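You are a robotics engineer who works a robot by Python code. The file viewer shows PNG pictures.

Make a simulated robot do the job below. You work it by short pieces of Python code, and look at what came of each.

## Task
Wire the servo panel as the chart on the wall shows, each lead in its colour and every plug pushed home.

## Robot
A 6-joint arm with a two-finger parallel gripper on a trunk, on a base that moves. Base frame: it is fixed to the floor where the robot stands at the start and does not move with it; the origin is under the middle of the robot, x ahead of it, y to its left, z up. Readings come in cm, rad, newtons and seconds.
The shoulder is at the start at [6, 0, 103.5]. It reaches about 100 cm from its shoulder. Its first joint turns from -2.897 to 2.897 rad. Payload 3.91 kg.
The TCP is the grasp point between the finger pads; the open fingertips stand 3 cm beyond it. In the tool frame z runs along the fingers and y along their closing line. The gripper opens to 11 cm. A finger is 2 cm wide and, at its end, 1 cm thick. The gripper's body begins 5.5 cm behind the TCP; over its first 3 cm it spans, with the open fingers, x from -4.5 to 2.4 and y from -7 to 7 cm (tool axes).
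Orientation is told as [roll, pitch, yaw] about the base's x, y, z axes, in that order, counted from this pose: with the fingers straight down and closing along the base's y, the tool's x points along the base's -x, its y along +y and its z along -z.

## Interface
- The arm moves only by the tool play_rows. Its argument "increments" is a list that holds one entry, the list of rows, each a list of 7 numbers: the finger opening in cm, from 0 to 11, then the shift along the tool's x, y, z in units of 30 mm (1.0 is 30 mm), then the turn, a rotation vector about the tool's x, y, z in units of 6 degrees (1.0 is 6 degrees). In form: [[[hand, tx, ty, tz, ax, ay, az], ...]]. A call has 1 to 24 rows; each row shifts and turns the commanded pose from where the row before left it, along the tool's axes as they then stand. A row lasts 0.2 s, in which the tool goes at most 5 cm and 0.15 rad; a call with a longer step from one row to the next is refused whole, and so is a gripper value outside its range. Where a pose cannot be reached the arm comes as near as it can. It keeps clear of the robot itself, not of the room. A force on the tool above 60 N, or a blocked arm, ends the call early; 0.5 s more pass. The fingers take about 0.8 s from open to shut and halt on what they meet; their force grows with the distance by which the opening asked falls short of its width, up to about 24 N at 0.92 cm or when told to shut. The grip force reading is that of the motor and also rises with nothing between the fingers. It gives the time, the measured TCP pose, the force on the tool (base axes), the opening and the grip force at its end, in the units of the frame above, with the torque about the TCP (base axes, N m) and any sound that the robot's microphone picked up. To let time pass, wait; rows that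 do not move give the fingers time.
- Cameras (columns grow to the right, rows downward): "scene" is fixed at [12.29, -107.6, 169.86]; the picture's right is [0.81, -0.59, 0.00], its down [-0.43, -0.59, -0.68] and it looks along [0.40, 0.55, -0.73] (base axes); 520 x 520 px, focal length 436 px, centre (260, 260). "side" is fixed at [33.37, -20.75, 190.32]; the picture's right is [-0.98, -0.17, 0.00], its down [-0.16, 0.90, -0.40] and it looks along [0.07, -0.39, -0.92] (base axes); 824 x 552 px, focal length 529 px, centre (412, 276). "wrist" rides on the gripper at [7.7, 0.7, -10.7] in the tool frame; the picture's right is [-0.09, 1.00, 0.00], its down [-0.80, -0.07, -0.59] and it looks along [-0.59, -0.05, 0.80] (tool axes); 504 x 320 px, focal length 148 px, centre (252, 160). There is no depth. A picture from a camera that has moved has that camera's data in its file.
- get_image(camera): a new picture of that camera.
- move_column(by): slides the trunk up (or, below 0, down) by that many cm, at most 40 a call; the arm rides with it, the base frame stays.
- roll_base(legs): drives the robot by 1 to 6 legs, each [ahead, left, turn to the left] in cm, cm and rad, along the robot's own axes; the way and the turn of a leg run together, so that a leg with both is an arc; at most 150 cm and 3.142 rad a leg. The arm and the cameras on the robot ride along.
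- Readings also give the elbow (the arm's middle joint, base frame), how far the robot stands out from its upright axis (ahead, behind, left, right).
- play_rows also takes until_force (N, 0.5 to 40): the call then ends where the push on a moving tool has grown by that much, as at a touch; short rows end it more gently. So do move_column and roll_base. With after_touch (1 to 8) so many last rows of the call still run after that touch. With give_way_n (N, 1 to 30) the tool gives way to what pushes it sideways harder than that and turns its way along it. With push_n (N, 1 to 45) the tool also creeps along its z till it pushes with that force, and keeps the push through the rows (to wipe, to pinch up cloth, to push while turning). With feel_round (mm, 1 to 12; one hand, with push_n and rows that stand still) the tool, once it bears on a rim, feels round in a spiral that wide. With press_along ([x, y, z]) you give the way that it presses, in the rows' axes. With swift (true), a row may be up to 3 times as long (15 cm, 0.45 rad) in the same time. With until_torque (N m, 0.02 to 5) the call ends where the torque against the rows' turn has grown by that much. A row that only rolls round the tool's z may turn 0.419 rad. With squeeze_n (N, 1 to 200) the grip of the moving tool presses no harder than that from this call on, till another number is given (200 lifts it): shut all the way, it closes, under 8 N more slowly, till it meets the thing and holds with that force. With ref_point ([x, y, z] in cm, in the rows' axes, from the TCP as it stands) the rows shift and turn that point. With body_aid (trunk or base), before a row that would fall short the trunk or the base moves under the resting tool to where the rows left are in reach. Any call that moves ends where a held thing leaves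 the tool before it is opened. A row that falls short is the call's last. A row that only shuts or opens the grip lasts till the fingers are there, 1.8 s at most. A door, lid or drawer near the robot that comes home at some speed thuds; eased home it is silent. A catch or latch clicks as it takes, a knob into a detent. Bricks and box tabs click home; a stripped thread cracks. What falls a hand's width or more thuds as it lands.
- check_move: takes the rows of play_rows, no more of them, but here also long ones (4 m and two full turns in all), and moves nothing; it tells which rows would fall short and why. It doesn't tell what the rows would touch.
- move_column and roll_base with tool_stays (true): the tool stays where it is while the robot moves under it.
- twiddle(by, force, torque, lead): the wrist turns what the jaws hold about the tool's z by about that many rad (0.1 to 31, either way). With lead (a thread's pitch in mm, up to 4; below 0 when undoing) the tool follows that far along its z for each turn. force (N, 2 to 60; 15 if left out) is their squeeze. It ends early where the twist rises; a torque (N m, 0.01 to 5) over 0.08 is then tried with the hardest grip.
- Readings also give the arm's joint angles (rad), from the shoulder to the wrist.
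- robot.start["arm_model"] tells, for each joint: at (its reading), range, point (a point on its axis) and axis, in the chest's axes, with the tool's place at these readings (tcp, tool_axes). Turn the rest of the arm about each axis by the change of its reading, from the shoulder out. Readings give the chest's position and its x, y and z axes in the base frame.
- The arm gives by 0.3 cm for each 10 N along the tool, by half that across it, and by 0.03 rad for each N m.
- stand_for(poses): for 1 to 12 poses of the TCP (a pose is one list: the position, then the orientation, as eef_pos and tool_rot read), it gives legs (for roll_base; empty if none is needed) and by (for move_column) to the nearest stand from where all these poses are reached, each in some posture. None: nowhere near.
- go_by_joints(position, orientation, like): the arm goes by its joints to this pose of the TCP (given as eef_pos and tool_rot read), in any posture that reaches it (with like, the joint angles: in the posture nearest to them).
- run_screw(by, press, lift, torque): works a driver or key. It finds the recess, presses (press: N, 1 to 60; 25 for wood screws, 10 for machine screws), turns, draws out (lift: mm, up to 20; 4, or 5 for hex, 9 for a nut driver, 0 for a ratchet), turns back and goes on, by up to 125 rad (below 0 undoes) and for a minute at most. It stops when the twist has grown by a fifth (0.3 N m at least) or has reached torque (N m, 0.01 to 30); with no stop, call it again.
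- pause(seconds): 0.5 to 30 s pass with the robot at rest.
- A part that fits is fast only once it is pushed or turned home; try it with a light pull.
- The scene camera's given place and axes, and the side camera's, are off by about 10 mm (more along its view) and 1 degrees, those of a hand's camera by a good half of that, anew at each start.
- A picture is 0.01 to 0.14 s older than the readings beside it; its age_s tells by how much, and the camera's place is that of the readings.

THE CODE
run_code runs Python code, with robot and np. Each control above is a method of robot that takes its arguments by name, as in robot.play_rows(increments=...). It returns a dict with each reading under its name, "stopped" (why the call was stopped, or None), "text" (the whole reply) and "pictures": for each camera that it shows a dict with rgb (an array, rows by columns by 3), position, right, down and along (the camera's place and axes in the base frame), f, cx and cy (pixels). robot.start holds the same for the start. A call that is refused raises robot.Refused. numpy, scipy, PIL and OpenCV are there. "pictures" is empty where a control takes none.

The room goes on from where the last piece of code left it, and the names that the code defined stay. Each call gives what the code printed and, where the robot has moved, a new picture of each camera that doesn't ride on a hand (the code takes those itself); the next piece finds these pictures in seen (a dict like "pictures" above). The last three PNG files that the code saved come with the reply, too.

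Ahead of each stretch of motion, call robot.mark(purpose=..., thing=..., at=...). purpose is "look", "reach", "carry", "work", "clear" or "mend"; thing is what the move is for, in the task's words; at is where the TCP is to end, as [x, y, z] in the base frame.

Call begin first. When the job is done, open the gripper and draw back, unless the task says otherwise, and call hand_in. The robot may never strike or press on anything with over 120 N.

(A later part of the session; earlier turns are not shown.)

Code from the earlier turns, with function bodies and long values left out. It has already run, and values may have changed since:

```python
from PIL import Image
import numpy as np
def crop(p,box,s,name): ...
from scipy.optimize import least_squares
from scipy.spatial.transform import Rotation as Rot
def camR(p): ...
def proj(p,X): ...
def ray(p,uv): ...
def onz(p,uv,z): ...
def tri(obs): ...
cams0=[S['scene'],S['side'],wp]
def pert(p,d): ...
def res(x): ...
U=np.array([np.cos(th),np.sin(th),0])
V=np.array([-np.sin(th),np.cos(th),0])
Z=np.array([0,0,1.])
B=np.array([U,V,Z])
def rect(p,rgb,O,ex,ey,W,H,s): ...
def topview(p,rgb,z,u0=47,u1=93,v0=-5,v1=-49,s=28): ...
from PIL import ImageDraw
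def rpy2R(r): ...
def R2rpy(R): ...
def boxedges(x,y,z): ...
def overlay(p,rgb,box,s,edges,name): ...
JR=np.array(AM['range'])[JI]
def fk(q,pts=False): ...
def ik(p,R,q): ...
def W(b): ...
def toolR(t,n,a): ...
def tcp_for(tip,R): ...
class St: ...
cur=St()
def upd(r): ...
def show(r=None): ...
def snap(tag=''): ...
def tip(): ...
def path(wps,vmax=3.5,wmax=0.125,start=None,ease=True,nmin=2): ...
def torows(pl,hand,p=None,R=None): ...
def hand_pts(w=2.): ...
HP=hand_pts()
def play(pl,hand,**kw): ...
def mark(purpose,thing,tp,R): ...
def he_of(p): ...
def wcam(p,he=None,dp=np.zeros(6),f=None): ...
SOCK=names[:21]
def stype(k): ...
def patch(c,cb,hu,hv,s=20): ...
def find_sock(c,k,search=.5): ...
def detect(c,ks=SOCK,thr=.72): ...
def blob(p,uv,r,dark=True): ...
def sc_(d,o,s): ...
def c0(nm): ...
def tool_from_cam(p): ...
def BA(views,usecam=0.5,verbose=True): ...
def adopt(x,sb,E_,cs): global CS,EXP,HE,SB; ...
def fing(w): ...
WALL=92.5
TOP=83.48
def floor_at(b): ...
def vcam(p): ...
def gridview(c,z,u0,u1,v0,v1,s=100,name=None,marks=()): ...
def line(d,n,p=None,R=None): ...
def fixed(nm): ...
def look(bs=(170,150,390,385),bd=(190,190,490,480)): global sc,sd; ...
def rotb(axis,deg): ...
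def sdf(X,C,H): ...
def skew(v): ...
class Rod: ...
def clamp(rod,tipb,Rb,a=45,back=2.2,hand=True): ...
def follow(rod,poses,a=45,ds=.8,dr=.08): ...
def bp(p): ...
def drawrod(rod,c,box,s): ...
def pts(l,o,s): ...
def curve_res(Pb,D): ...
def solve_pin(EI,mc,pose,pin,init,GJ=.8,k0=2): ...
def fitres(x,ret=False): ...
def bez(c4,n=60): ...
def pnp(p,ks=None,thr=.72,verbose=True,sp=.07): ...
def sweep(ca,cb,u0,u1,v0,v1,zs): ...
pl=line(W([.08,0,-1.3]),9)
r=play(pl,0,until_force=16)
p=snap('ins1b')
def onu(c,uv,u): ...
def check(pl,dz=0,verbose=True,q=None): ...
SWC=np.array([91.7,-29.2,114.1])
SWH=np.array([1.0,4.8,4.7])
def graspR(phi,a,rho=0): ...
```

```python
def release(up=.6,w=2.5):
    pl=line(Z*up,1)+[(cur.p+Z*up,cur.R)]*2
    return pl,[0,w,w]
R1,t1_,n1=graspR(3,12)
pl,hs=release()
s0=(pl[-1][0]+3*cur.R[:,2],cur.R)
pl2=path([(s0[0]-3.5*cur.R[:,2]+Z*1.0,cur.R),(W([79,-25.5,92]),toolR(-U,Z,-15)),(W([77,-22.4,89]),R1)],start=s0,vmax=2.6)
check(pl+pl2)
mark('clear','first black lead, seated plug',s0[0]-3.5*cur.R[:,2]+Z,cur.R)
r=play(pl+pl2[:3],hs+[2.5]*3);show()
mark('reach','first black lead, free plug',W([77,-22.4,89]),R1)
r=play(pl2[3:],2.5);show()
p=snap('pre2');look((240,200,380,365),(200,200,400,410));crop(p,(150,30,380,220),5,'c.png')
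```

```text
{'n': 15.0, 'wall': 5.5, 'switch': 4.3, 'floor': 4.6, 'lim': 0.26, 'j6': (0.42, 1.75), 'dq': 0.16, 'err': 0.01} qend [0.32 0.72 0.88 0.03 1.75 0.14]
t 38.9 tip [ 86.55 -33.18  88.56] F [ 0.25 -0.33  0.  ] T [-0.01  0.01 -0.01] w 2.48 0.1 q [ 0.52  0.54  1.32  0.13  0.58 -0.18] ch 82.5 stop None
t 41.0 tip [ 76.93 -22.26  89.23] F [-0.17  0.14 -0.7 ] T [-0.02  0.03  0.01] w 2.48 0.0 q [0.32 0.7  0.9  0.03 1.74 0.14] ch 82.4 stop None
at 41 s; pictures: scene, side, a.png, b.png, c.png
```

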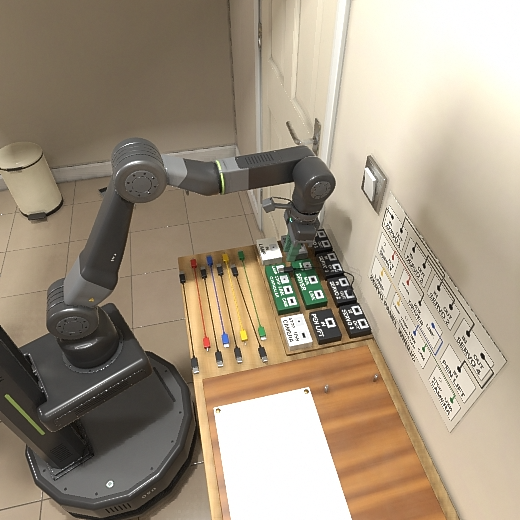

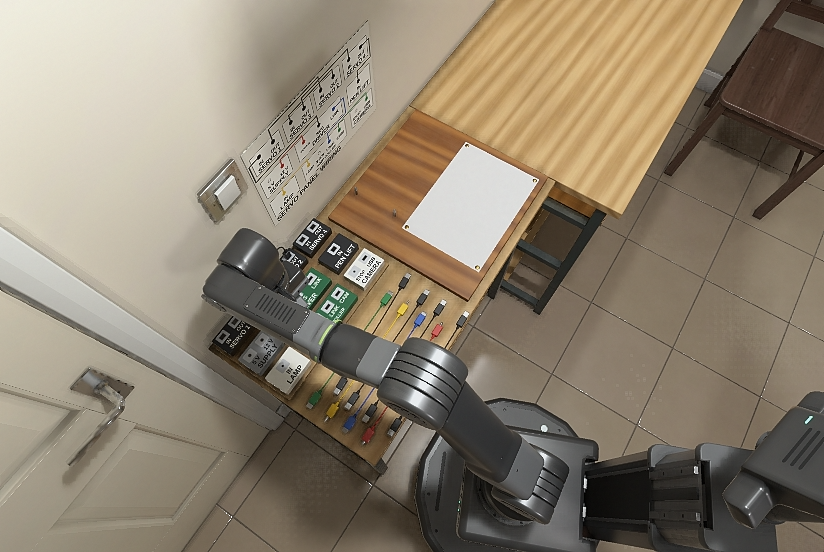

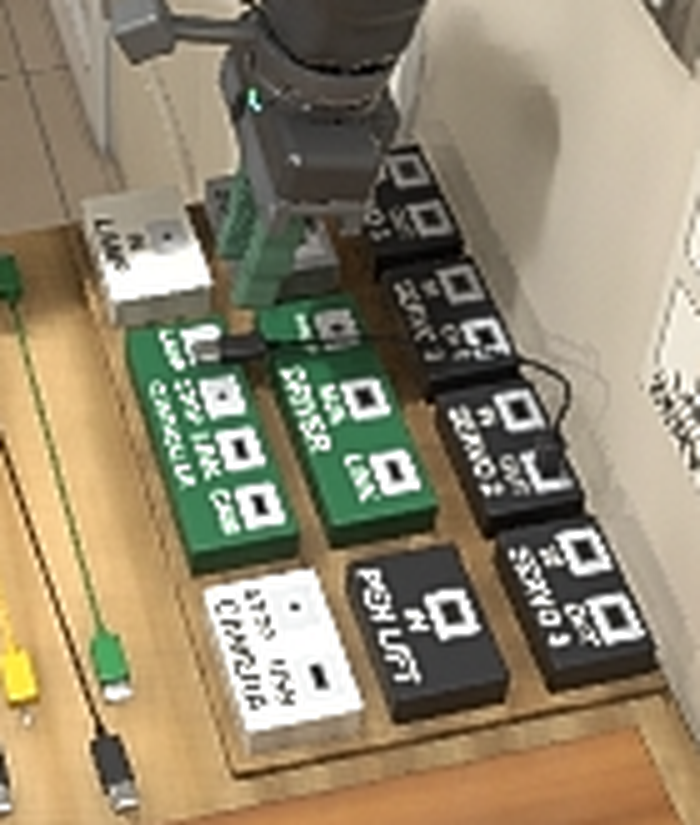

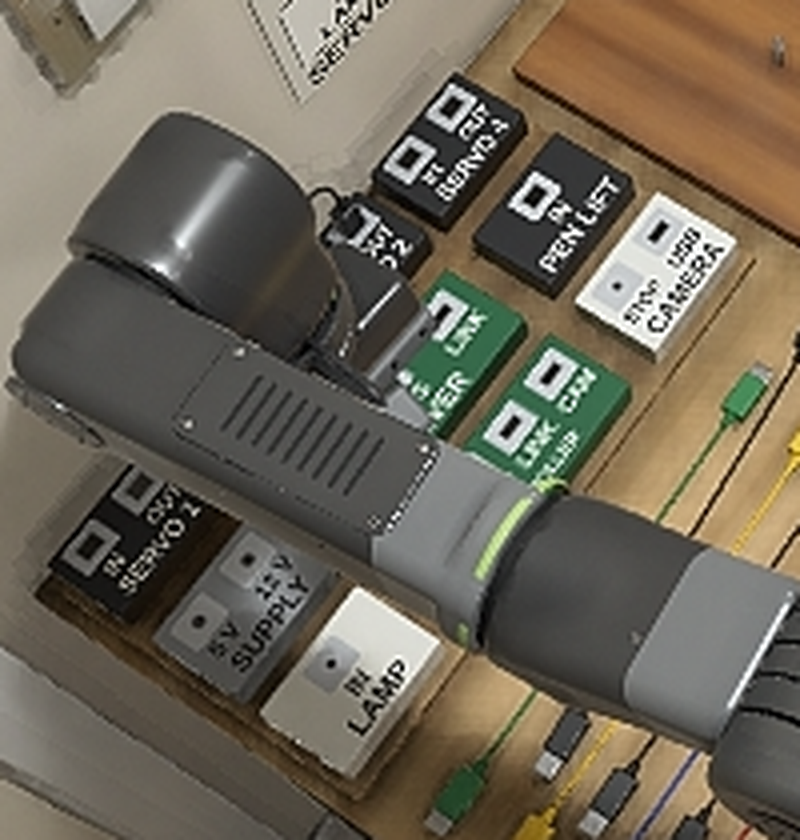

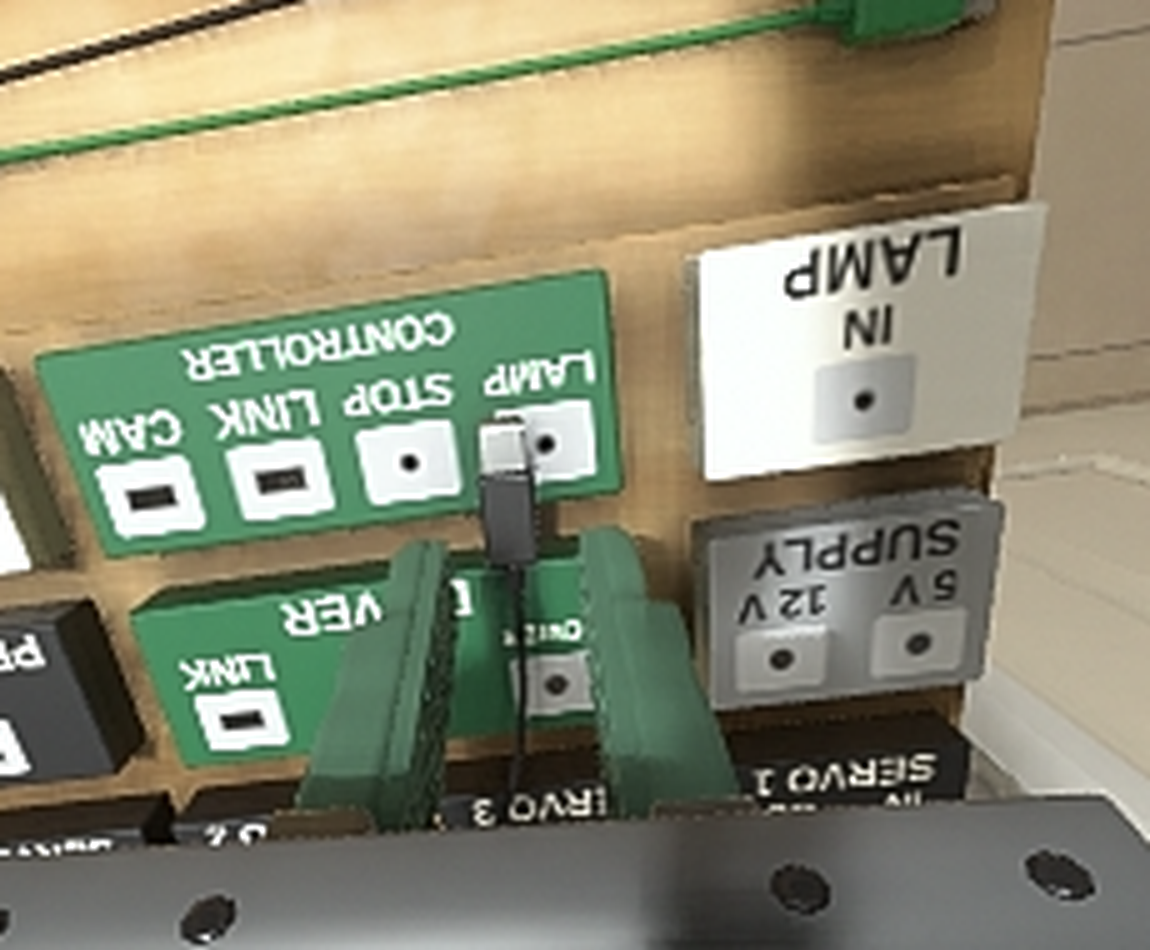

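```python
c=pnp(p,[k for k in SOCK if k not in('ctl_lamp','drv_pow','s2_out')])
gridview(c,TOP+1.0,72,84,-17,-27,100,'a.png')
crop(sc,(285,240,370,320),12,'b.png')
```

```text
pnp {'sup_5': 0.09, 'sup_12': 0.06, 'drv_link': 0.06, 'ctl_stop': 0.04, 'ctl_link': 0.04, 'ctl_cam': 0.08, 'pen_in': 0.01, 'cam_stop': 0.06, 'cam_usb': 0.04} corr [-0.06 -0.01 -0.08] tip [ 76.99 -22.32  89.09]
at 41 s; pictures: a.png, b.png
```

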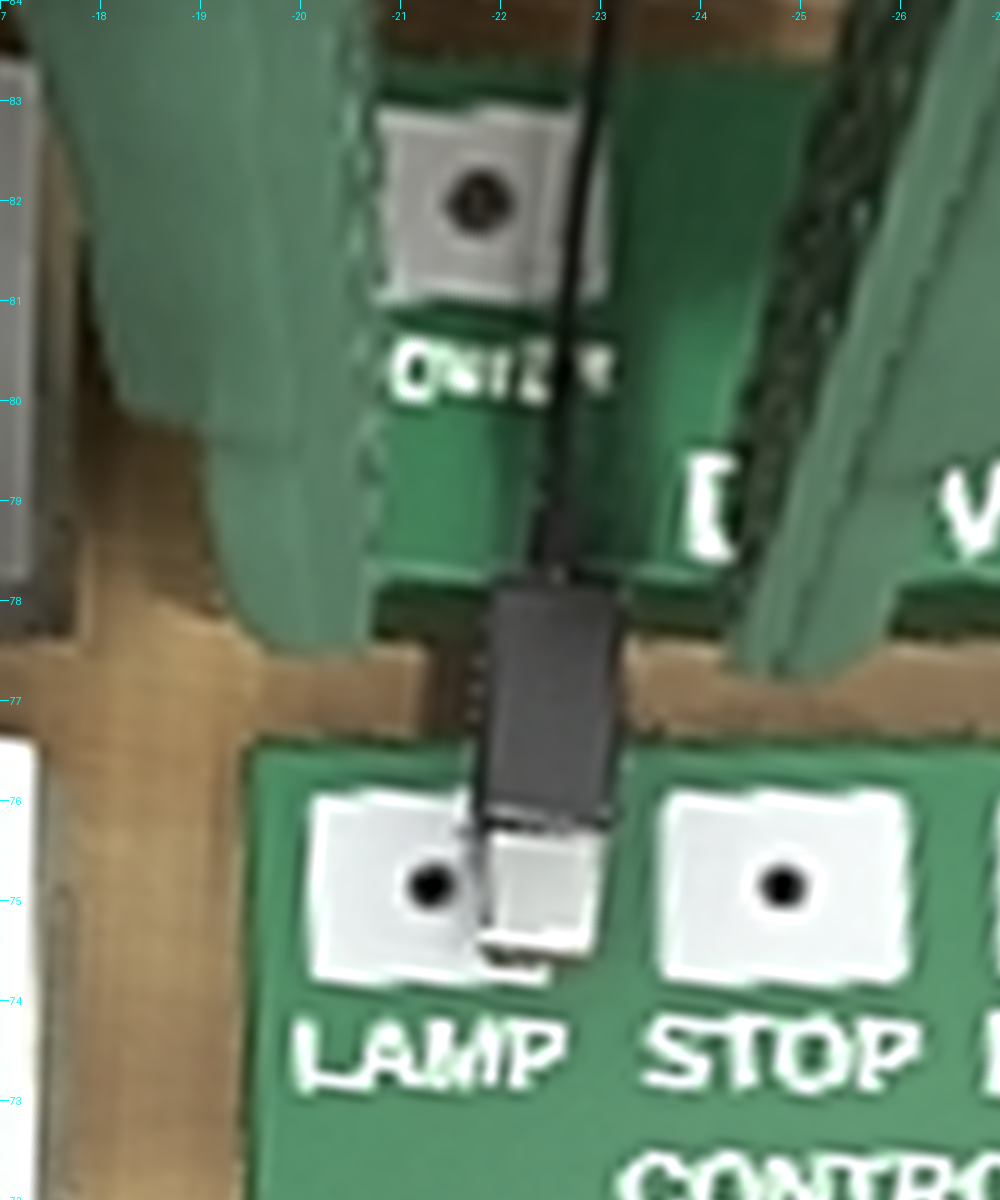

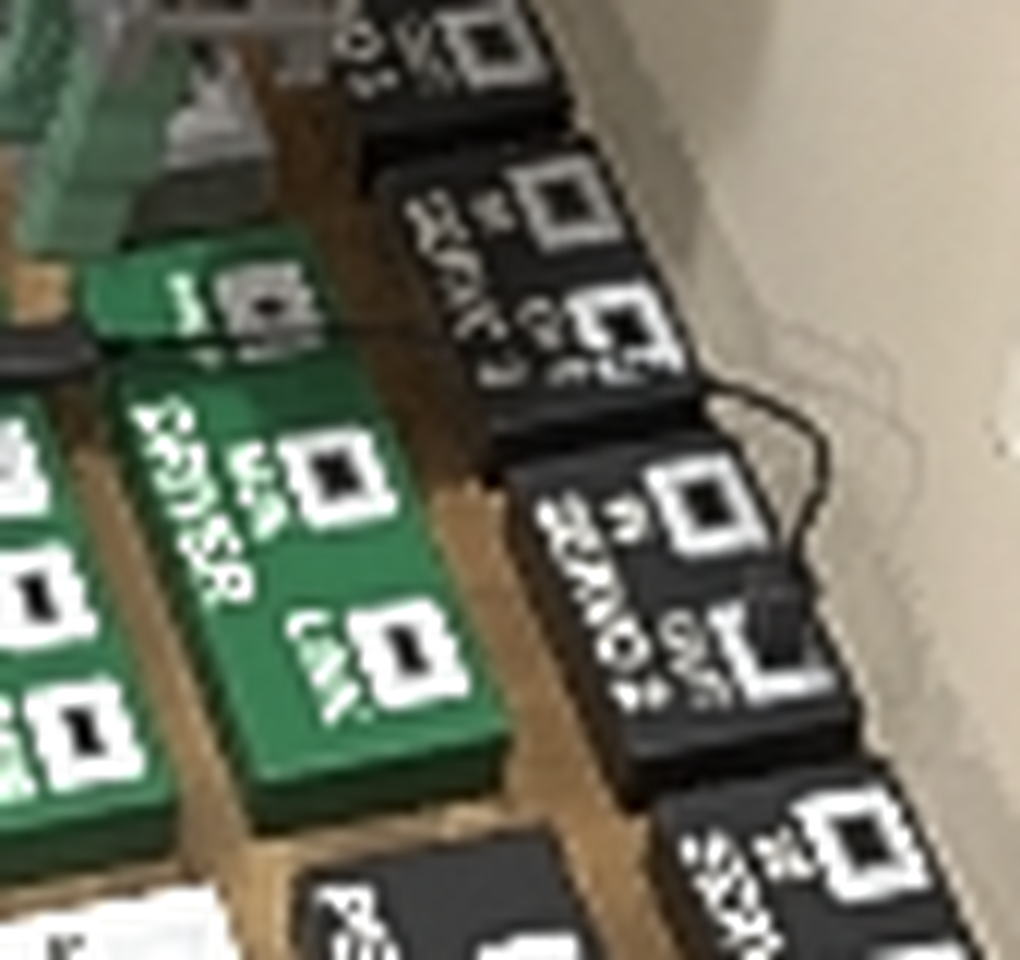

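```python
def corr(c): return (c['tcp']+3*c['R'][:,2])-tip()     # seen minus read
def goto(c,wps,**kw):
    e=corr(c) if c is not None else 0
    return path([(a-e,R) for a,R in wps],**kw)
Rv,t_,n_=graspR(4.5,12)
g=W([76.95,-22.47,TOP+.3])
mark('reach','first black lead, free plug',g,Rv)
pl=goto(c,[(g+Z*1.6,Rv),(g,Rv)],vmax=1.5);check(pl)
r=play(pl,2.1,until_force=6);show()
r=upd(robot.play_rows(increments=[[[0,0,0,0,0,0,0]]]));show()
p=snap('g2');c=pnp(p,[k for k in SOCK if k not in('ctl_lamp','drv_pow','s2_out')]);gridview(c,TOP+1.0,72,82,-18,-27,100,'a.png')
```

```text
{'n': 6.0, 'wall': 6.2, 'switch': 4.4, 'floor': 7.8, 'lim': 0.27, 'j6': (1.62, 1.74), 'dq': 0.03, 'err': 0.01} qend [0.32 0.74 0.99 0.03 1.62 0.16]
t 43.5 tip [ 76.86 -22.43  83.76] F [0.01 0.22 0.4 ] T [ 0.   -0.01 -0.01] w 2.11 0.0 q [0.32 0.73 1.   0.03 1.61 0.16] ch 82.4 stop None
t 44.2 tip [ 76.86 -22.43  83.77] F [-0.04 -0.67  0.  ] T [-0.01 -0.01  0.  ] w 1.43 23.7 q [0.32 0.73 1.   0.03 1.61 0.16] ch 82.4 stop None
pnp {'lamp_in': 0.1, 'sup_5': 0.06, 'sup_12': 0.07, 'ctl_stop': 0.05, 'ctl_link': 0.05, 'ctl_cam': 0.08, 'pen_in': 0.09, 'cam_stop': 0.06, 'cam_usb': 0.05} corr [ 0.01  0.01 -0.04] tip [ 76.86 -22.51  83.74]
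at 44 s; pictures: scene, side, a.png
```

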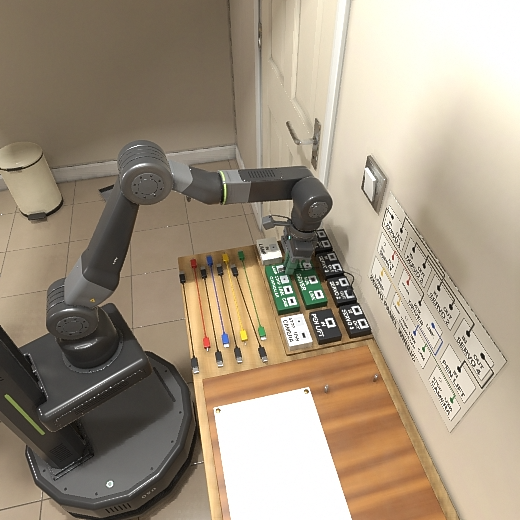

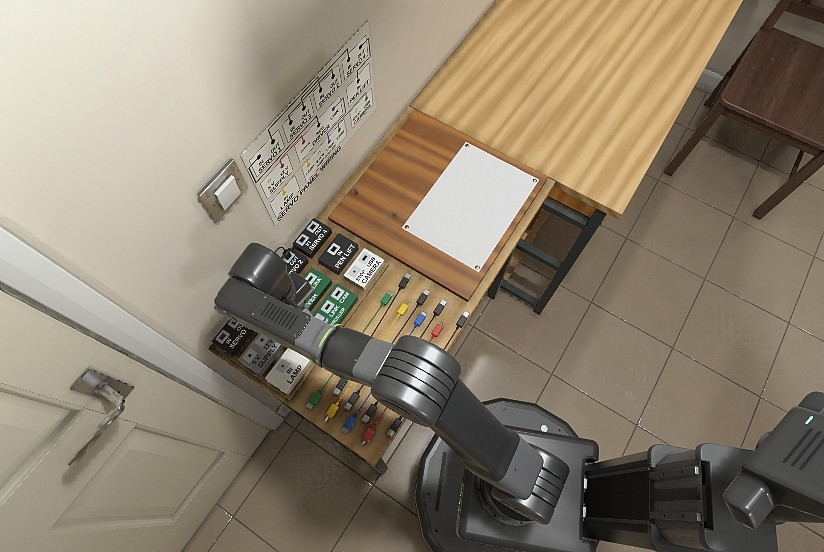

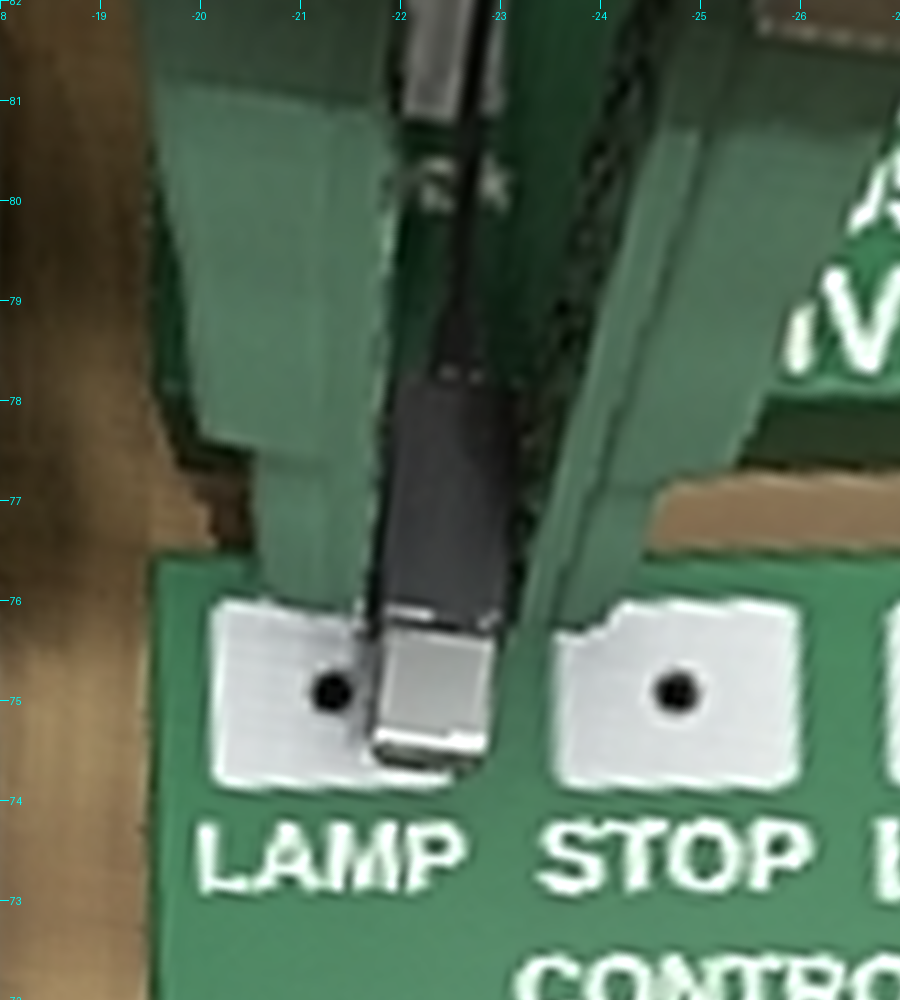

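```python
Ra,ta,_=graspR(57,12);Rb,_,_=graspR(57,43)
g=W([73.8,-25,83.78])
mark('carry','first black lead, free plug turned clear of the wall',g,Ra)
pl=goto(c,[(W([75.6,-23.6,84.5]),graspR(28,12)[0]),(g+Z*.3,graspR(54,12)[0]),(g,Ra)],vmax=1.5);check(pl)
r=play(pl,0);show()
g2=W([73.8,-25,TOP+.68])+ta*.14
mark('reach','first black lead, free plug',g2,Rb)
r=upd(robot.play_rows(increments=[[[2.0,0,0,0,0,0,0]]]))
pl=goto(c,[((g+g2)/2+Z*.12,graspR(57,27)[0]),(g2+Z*.1,Rb)]);check(pl)
r=play(pl,2.0);show()
p=snap('g2b');c=pnp(p,[k for k in SOCK if k not in('ctl_stop','s2_out')]);gridview(c,TOP+1.0,69,79,-19,-30,100,'a.png');look((240,200,380,365),(200,200,400,410));gridview(c,TOP+1.0,69,79,-19,-30,100,'c.png')
```

```text
{'n': 9.0, 'wall': 6.5, 'switch': 5.1, 'floor': 7.7, 'lim': 0.39, 'j6': (1.49, 1.62), 'dq': 0.1, 'err': 0.01} qend [0.43 0.63 1.15 0.17 1.49 0.95]
t 46.4 tip [ 73.92 -25.15  83.87] F [-1.16  0.16  0.  ] T [-0.02 -0.01 -0.01] w 1.43 23.6 q [0.44 0.63 1.15 0.18 1.49 0.94] ch 82.4 stop None
{'n': 6.0, 'wall': 6.0, 'switch': 5.1, 'floor': 4.0, 'lim': 0.07, 'j6': (1.53, 1.93), 'dq': 0.1, 'err': 0.0} qend [0.64 0.79 0.96 0.53 1.93 0.81]
t 49.1 tip [ 70.64 -27.31  84.23] F [-0.39  0.16  0.6 ] T [-0.02 -0.03 -0.04] w 1.98 0.1 q [0.64 0.79 0.97 0.53 1.92 0.81] ch 82.4 stop None
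pnp {'lamp_in': 0.08, 'sup_5': 0.07, 'sup_12': 0.04, 's1_out': 0.08, 's3_in': 0.1, 's3_out': 0.02, 'drv_pow': 0.07, 'ctl_lamp': 0.14} corr [-0.06 -0.02 -0.04] tip [ 70.59 -27.29  84.22]
at 49 s; pictures: scene, side, a.png, b.png, c.png
```

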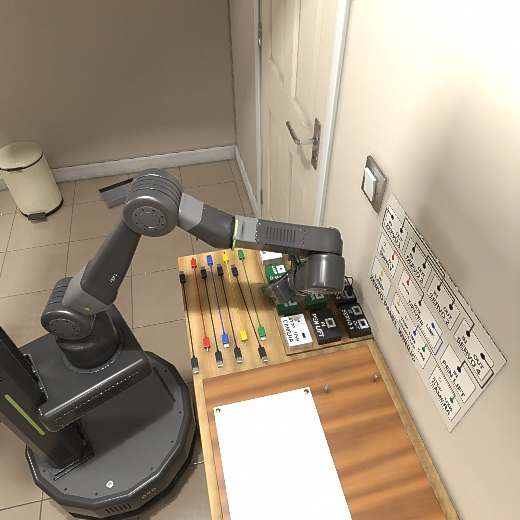

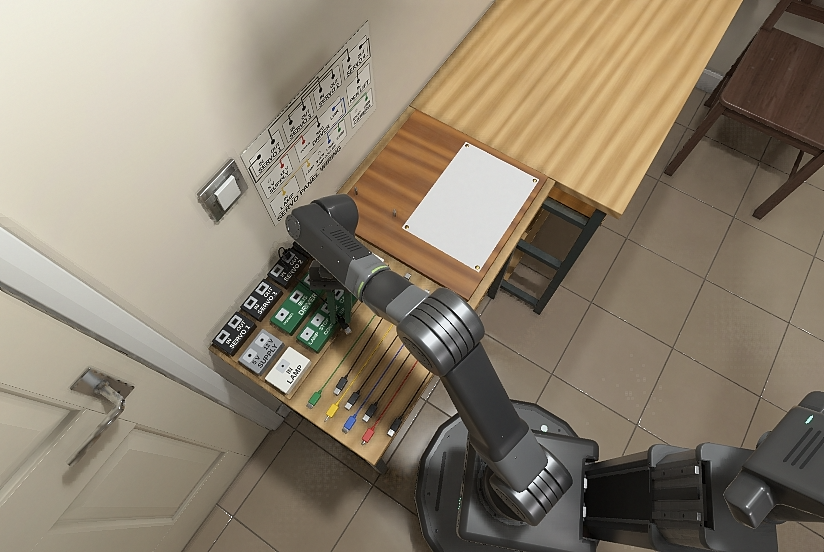

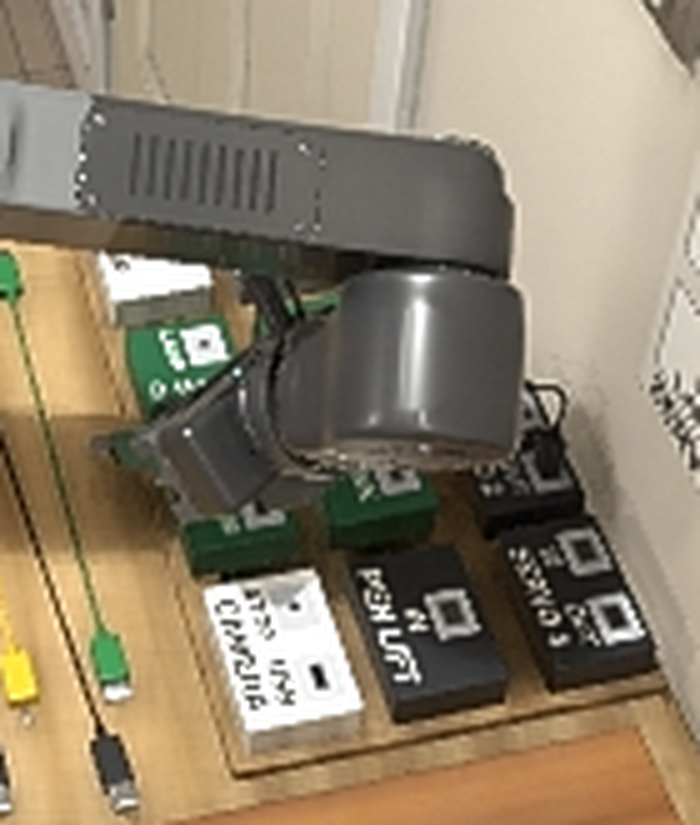

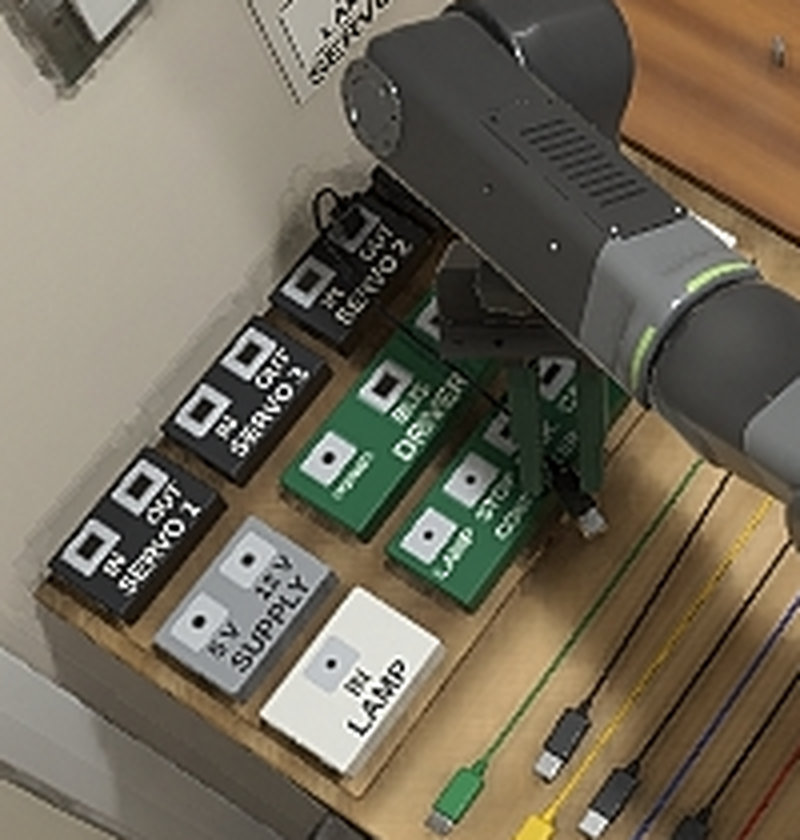

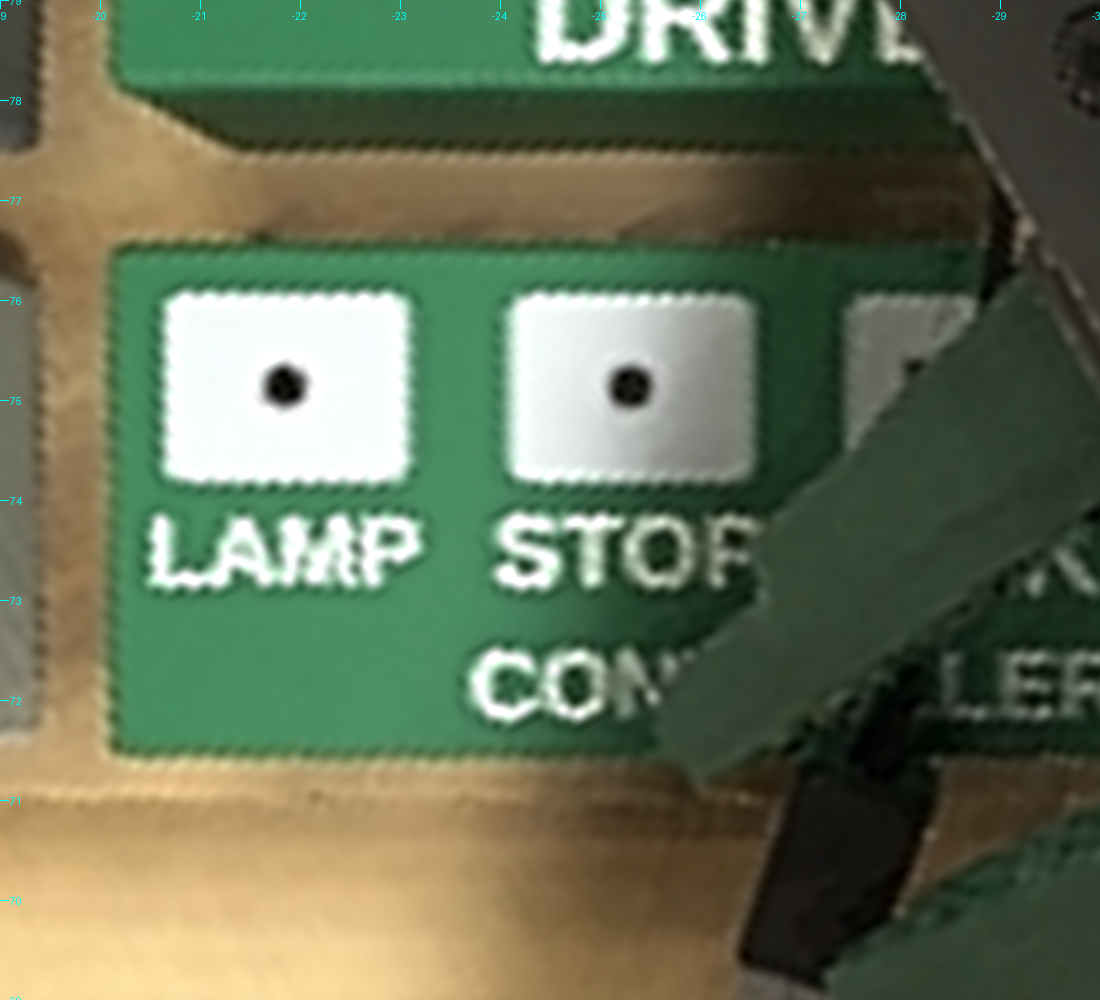

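```python
_pnp=pnp
def pnp(p,ks=None,thr=.72,verbose=True,sp=.07):
    c=_pnp(p,ks,thr,verbose,sp);c['corr']=(c['tcp']+3*c['R'][:,2])-(p['tcp']+3*p['R'][:,2]);c['read']=p['tcp'].copy();return c
def corr(c):
    if np.linalg.norm(c['read']-cur.p)>.3: return np.zeros(3)
    assert np.linalg.norm(c['corr'])<.5
    return c['corr']
c=pnp(p,[k for k in SOCK if k not in('ctl_stop','s2_out')])
crop(p,(205,95,305,195),11,'a.png');crop(sd,(325,300,365,345),22,'b.png');crop(sc,(250,272,285,305),28,'c.png')
```

```text
pnp {'lamp_in': 0.08, 'sup_5': 0.07, 'sup_12': 0.04, 's1_out': 0.08, 's3_in': 0.1, 's3_out': 0.02, 'drv_pow': 0.07, 'ctl_lamp': 0.14} corr [-0.06 -0.02 -0.04] tip [ 70.59 -27.29  84.22]
at 49 s; pictures: a.png, b.png, c.png
```

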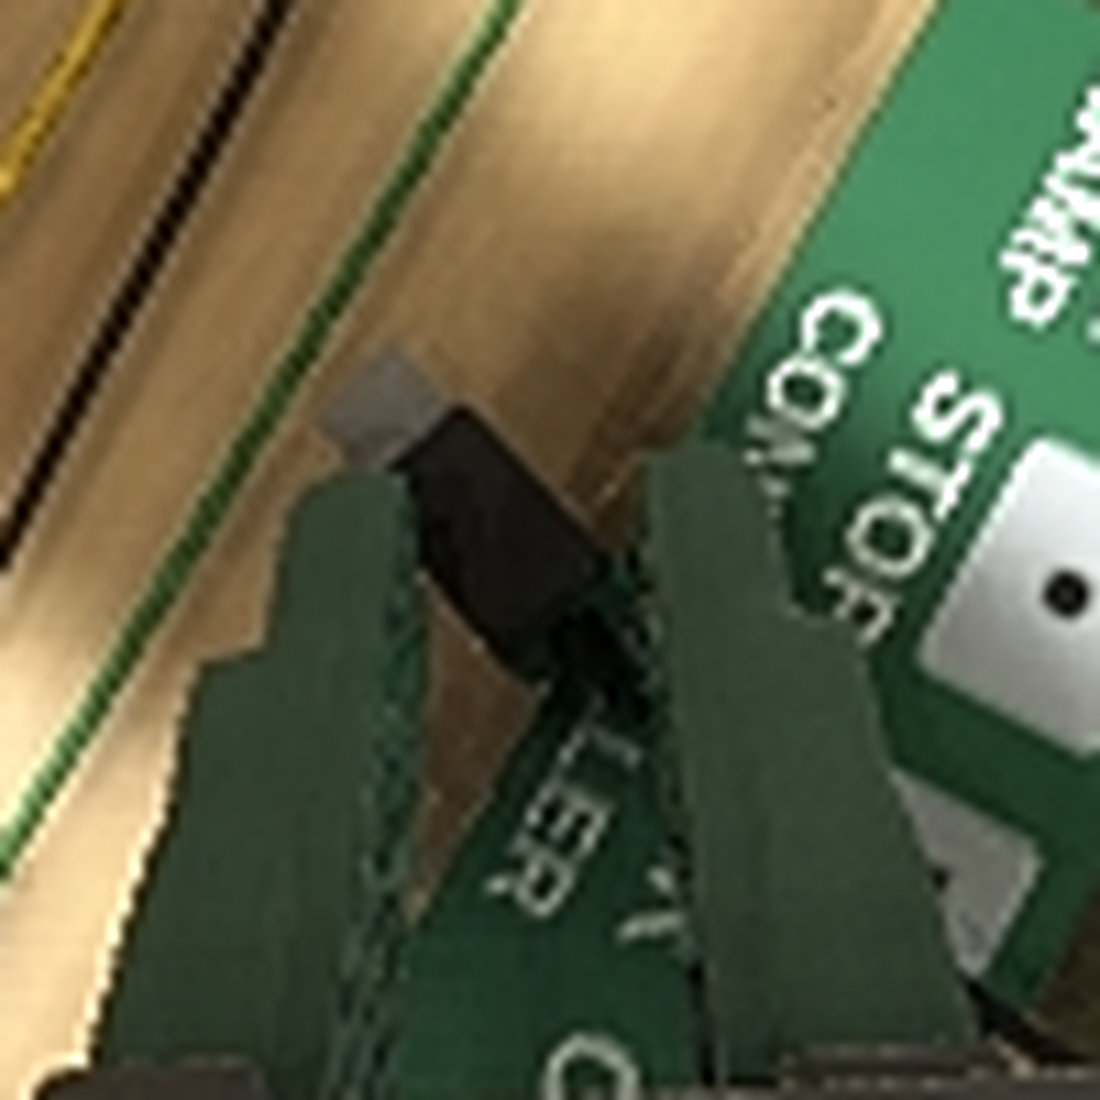

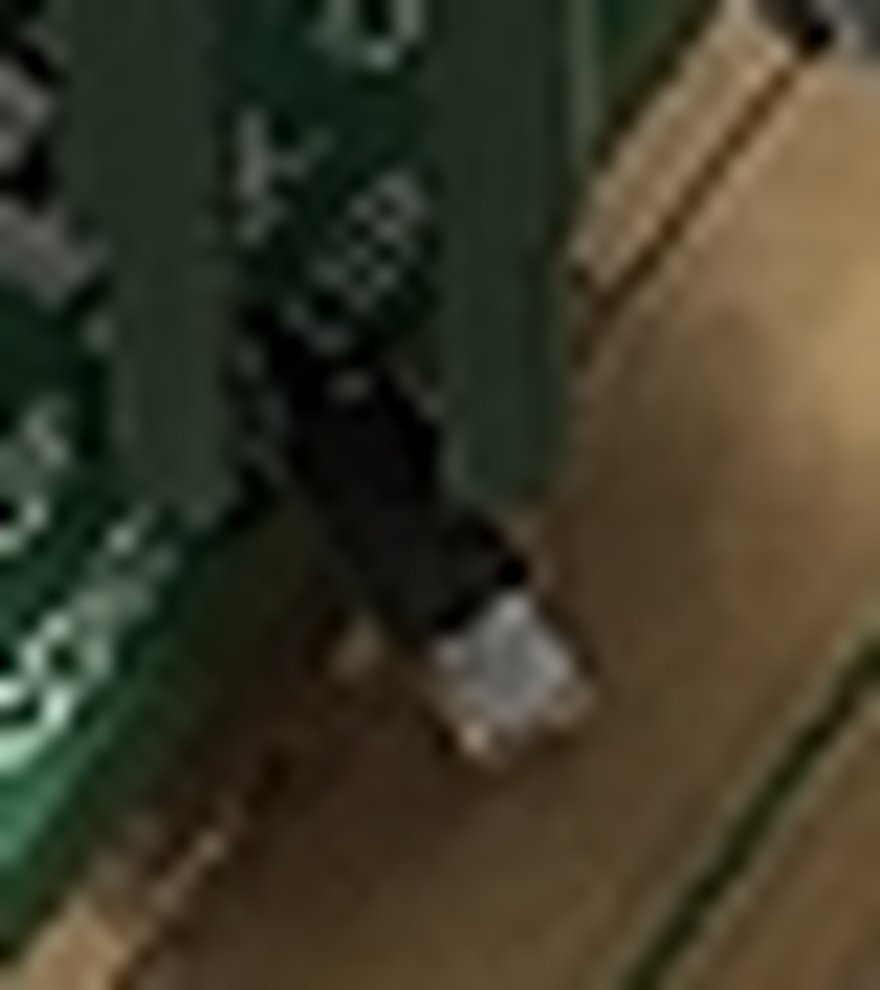

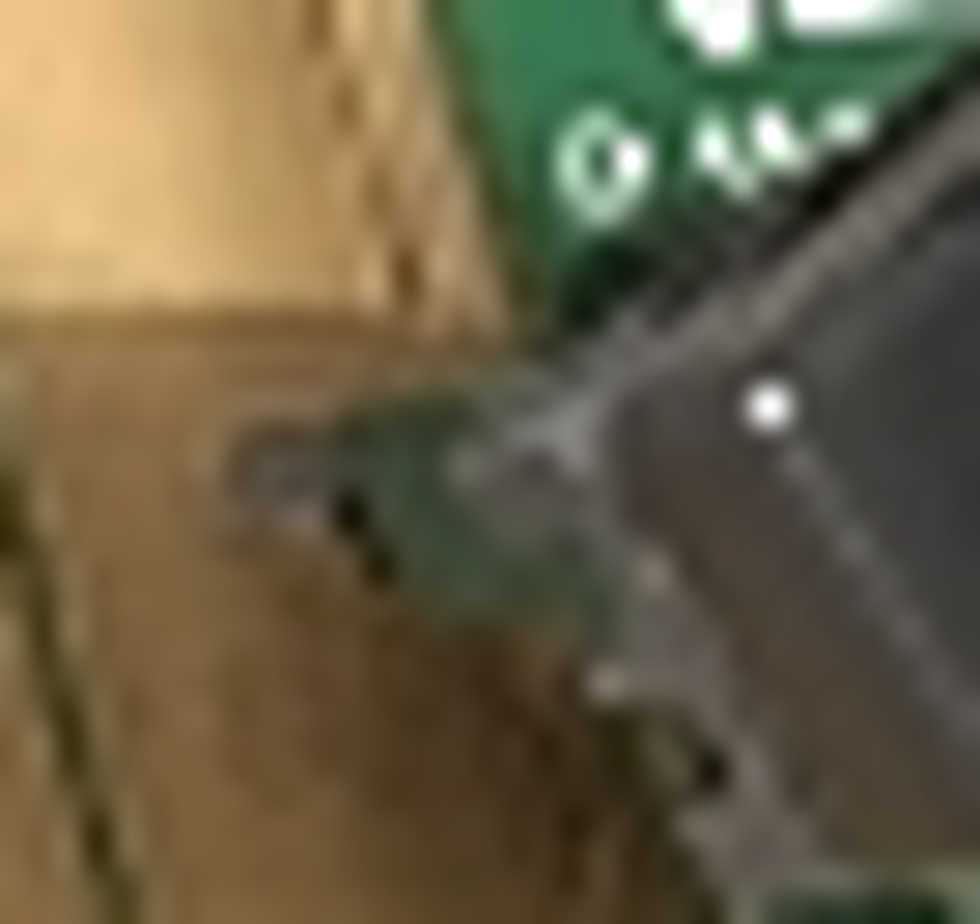

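```python
DIM={'rj':(2.5,1.4,1.0,1.2,1.17,.8),'usb':(2.45,1.6,.9,.85,1.2,.45),'dc':(2.45,1.6,.9,.9,.55,.55),'jack':(2.45,1.6,.9,1.3,.35,.35)}
def mpt(name,ty):
    bl,bw,bt,nl,nw,nt=DIM[ty]   # name: r(ear)/f(ront)/n(ose root)/t(ip)/s(train relief), then L/R/C (w=+/-), then T/B/C (n=+/-)
    sw={'L':1,'R':-1,'C':0}[name[1]];sn={'T':1,'B':-1,'C':0}[name[2]]
    t={'r':-bl/2,'m':0,'f':bl/2,'n':bl/2,'t':bl/2+nl,'s':-bl/2-.8}[name[0]];w,h=(bw,bt) if name[0] in 'rfm' else (nw,nt)
    return np.array([t,sw*w/2,sn*h/2])
def pedges(ty):
    bl,bw,bt,nl,nw,nt=DIM[ty]
    return boxedges((-bl/2,bl/2),(-bw/2,bw/2),(-bt/2,bt/2))+boxedges((bl/2,bl/2+nl),(-nw/2,nw/2),(-nt/2,nt/2))+[(np.array([-bl/2,0,0]),np.array([-bl/2-.8,0,0]))]
def pframe(phi,el=0,roll=0):
    ph=np.radians(phi);t=-U*np.cos(ph)+V*np.sin(ph);R=np.array([t,np.cross(Z,t),Z]).T
    return R@Rot.from_euler('y',el,degrees=True).as_matrix()@Rot.from_euler('x',roll,degrees=True).as_matrix()
def fitplug(views,ty,x0,prior=None):
    def rs(x):
        R=pframe(*x[3:]);r=[]
        for c,d,sg in views: r.append(((proj(c,W(x[:3])+np.array([mpt(k,ty) for k in d])@R.T)-np.array(list(d.values())))/sg).ravel())
        if prior is not None: r.append((x-x0)/np.array(prior))
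        return np.concatenate(r)
    x0=np.array(x0,float);o=least_squares(rs,x0,x_scale=[1,1,1,30,30,30]);sd_=np.sqrt(np.diag(np.linalg.inv(o.jac.T@o.jac)))
    print('plug',o.x,'sd',sd_,'rms',np.sqrt(np.mean(o.fun**2)).round(2));return o.x
def showplug(x,ty,cams,name,half=2.9,px=560):
    R=pframe(*x[3:]);P=W(x[:3]);ims=[]
    for c in cams:
        uv=proj(c,P+R[:,0]*.3)[0];h=int(np.ceil(half*c['f']/((P-c['position'])@c['along'])));o=np.round(uv).astype(int)-h;s=px/(2*h)
        im=Image.fromarray(c['rgb']).crop((o[0],o[1],o[0]+2*h,o[1]+2*h)).resize((px,px),Image.BICUBIC).point(lambda v:int(255*(v/255)**.65));d=ImageDraw.Draw(im)
        for a,b in pedges(ty): d.line([tuple(q) for q in (proj(c,P+np.array([a,b])@R.T)-o)*s],fill='yellow' if min(a[2],b[2])>0 else 'magenta')
        ims.append(np.array(im))
    Image.fromarray(np.hstack(ims)).save(name)
dw=sc_({'fRT':(462,403),'rRT':(610,555),'fLT':(393,462),'tRT':(390,347),'tLT':(322,408),'rLB':(525,685)},(205,95),11)
ds=sc_({'nRT':(438,645),'nLT':(510,595),'tLT':(585,680),'tRT':(505,735),'fLT':(525,570)},(325,300),22)
dsc=sc_({'tCC':(232,470)},(250,272),28)
x=fitplug([(c,dw,.6),(sd,ds,.6),(sc,dsc,.7)],'rj',[70,-27.5,83,20,20,0])
showplug(x,'rj',[c,sd,sc],'a.png')
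```

```text
plug [ 70.23 -27.25  83.83  21.72  22.97   1.59] sd [0.03 0.03 0.12 1.16 1.92 3.7 ] rms 1.67
at 49 s; pictures: a.png
```

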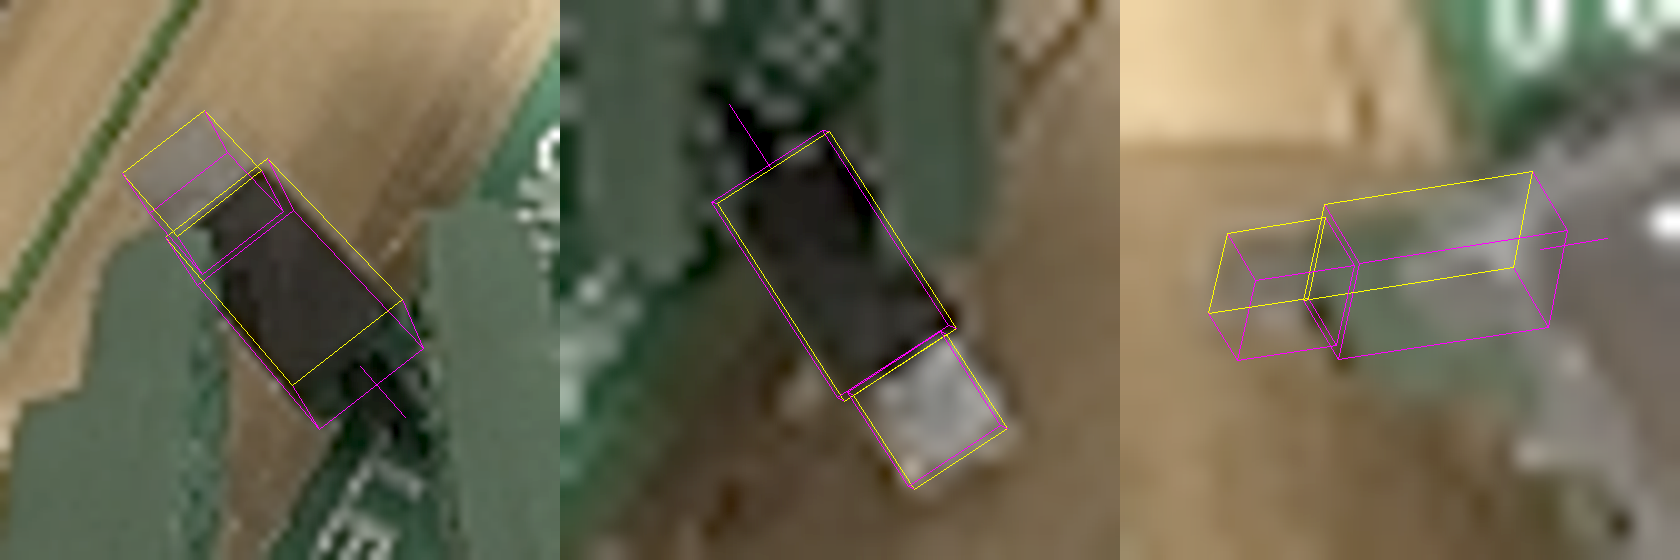

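```python
def gpose(x,a=45,dt=.2,dn=.15):
    R=pframe(*x[3:]);return W(x[:3])+R[:,0]*dt+R[:,2]*dn,toolR(R[:,0],R[:,2],a)
x[2]=83.6
g,Rr=gpose(x,45,.2,.35)
mark('mend','first black lead, free plug',g,Rr)
pl=goto(c,[(tip()+Z*.9,cur.R),(g+Z*1.5,Rr)],vmax=1.5);check(pl)
r=play(pl,2.6);show()
p=snap('g2c');c=pnp(p);sc=fixed('scene');sd=fixed('side')
showplug(x,'rj',[c,sd,sc],'a.png');crop(p,(215,105,295,185),13,'b.png')
```

```text
{'n': 8.0, 'wall': 6.2, 'switch': 4.6, 'floor': 4.7, 'lim': 0.07, 'j6': (1.76, 1.94), 'dq': 0.08, 'err': 0.01} qend [0.44 0.67 1.08 0.11 1.76 0.36]
t 51.4 tip [ 70.16 -27.21  85.47] F [-0.34  0.29 -0.3 ] T [-0.01 -0.   -0.04] w 2.6 0.1 q [0.45 0.67 1.08 0.11 1.76 0.36] ch 82.4 stop None
pnp {'lamp_in': 0.1, 'sup_5': 0.05, 'sup_12': 0.57, 's1_in': 0.2, 'ctl_lamp': 0.1} corr [-0.12  0.05 -0.03] tip [ 70.06 -27.24  85.39]
at 51 s; pictures: scene, side, a.png, b.png
```

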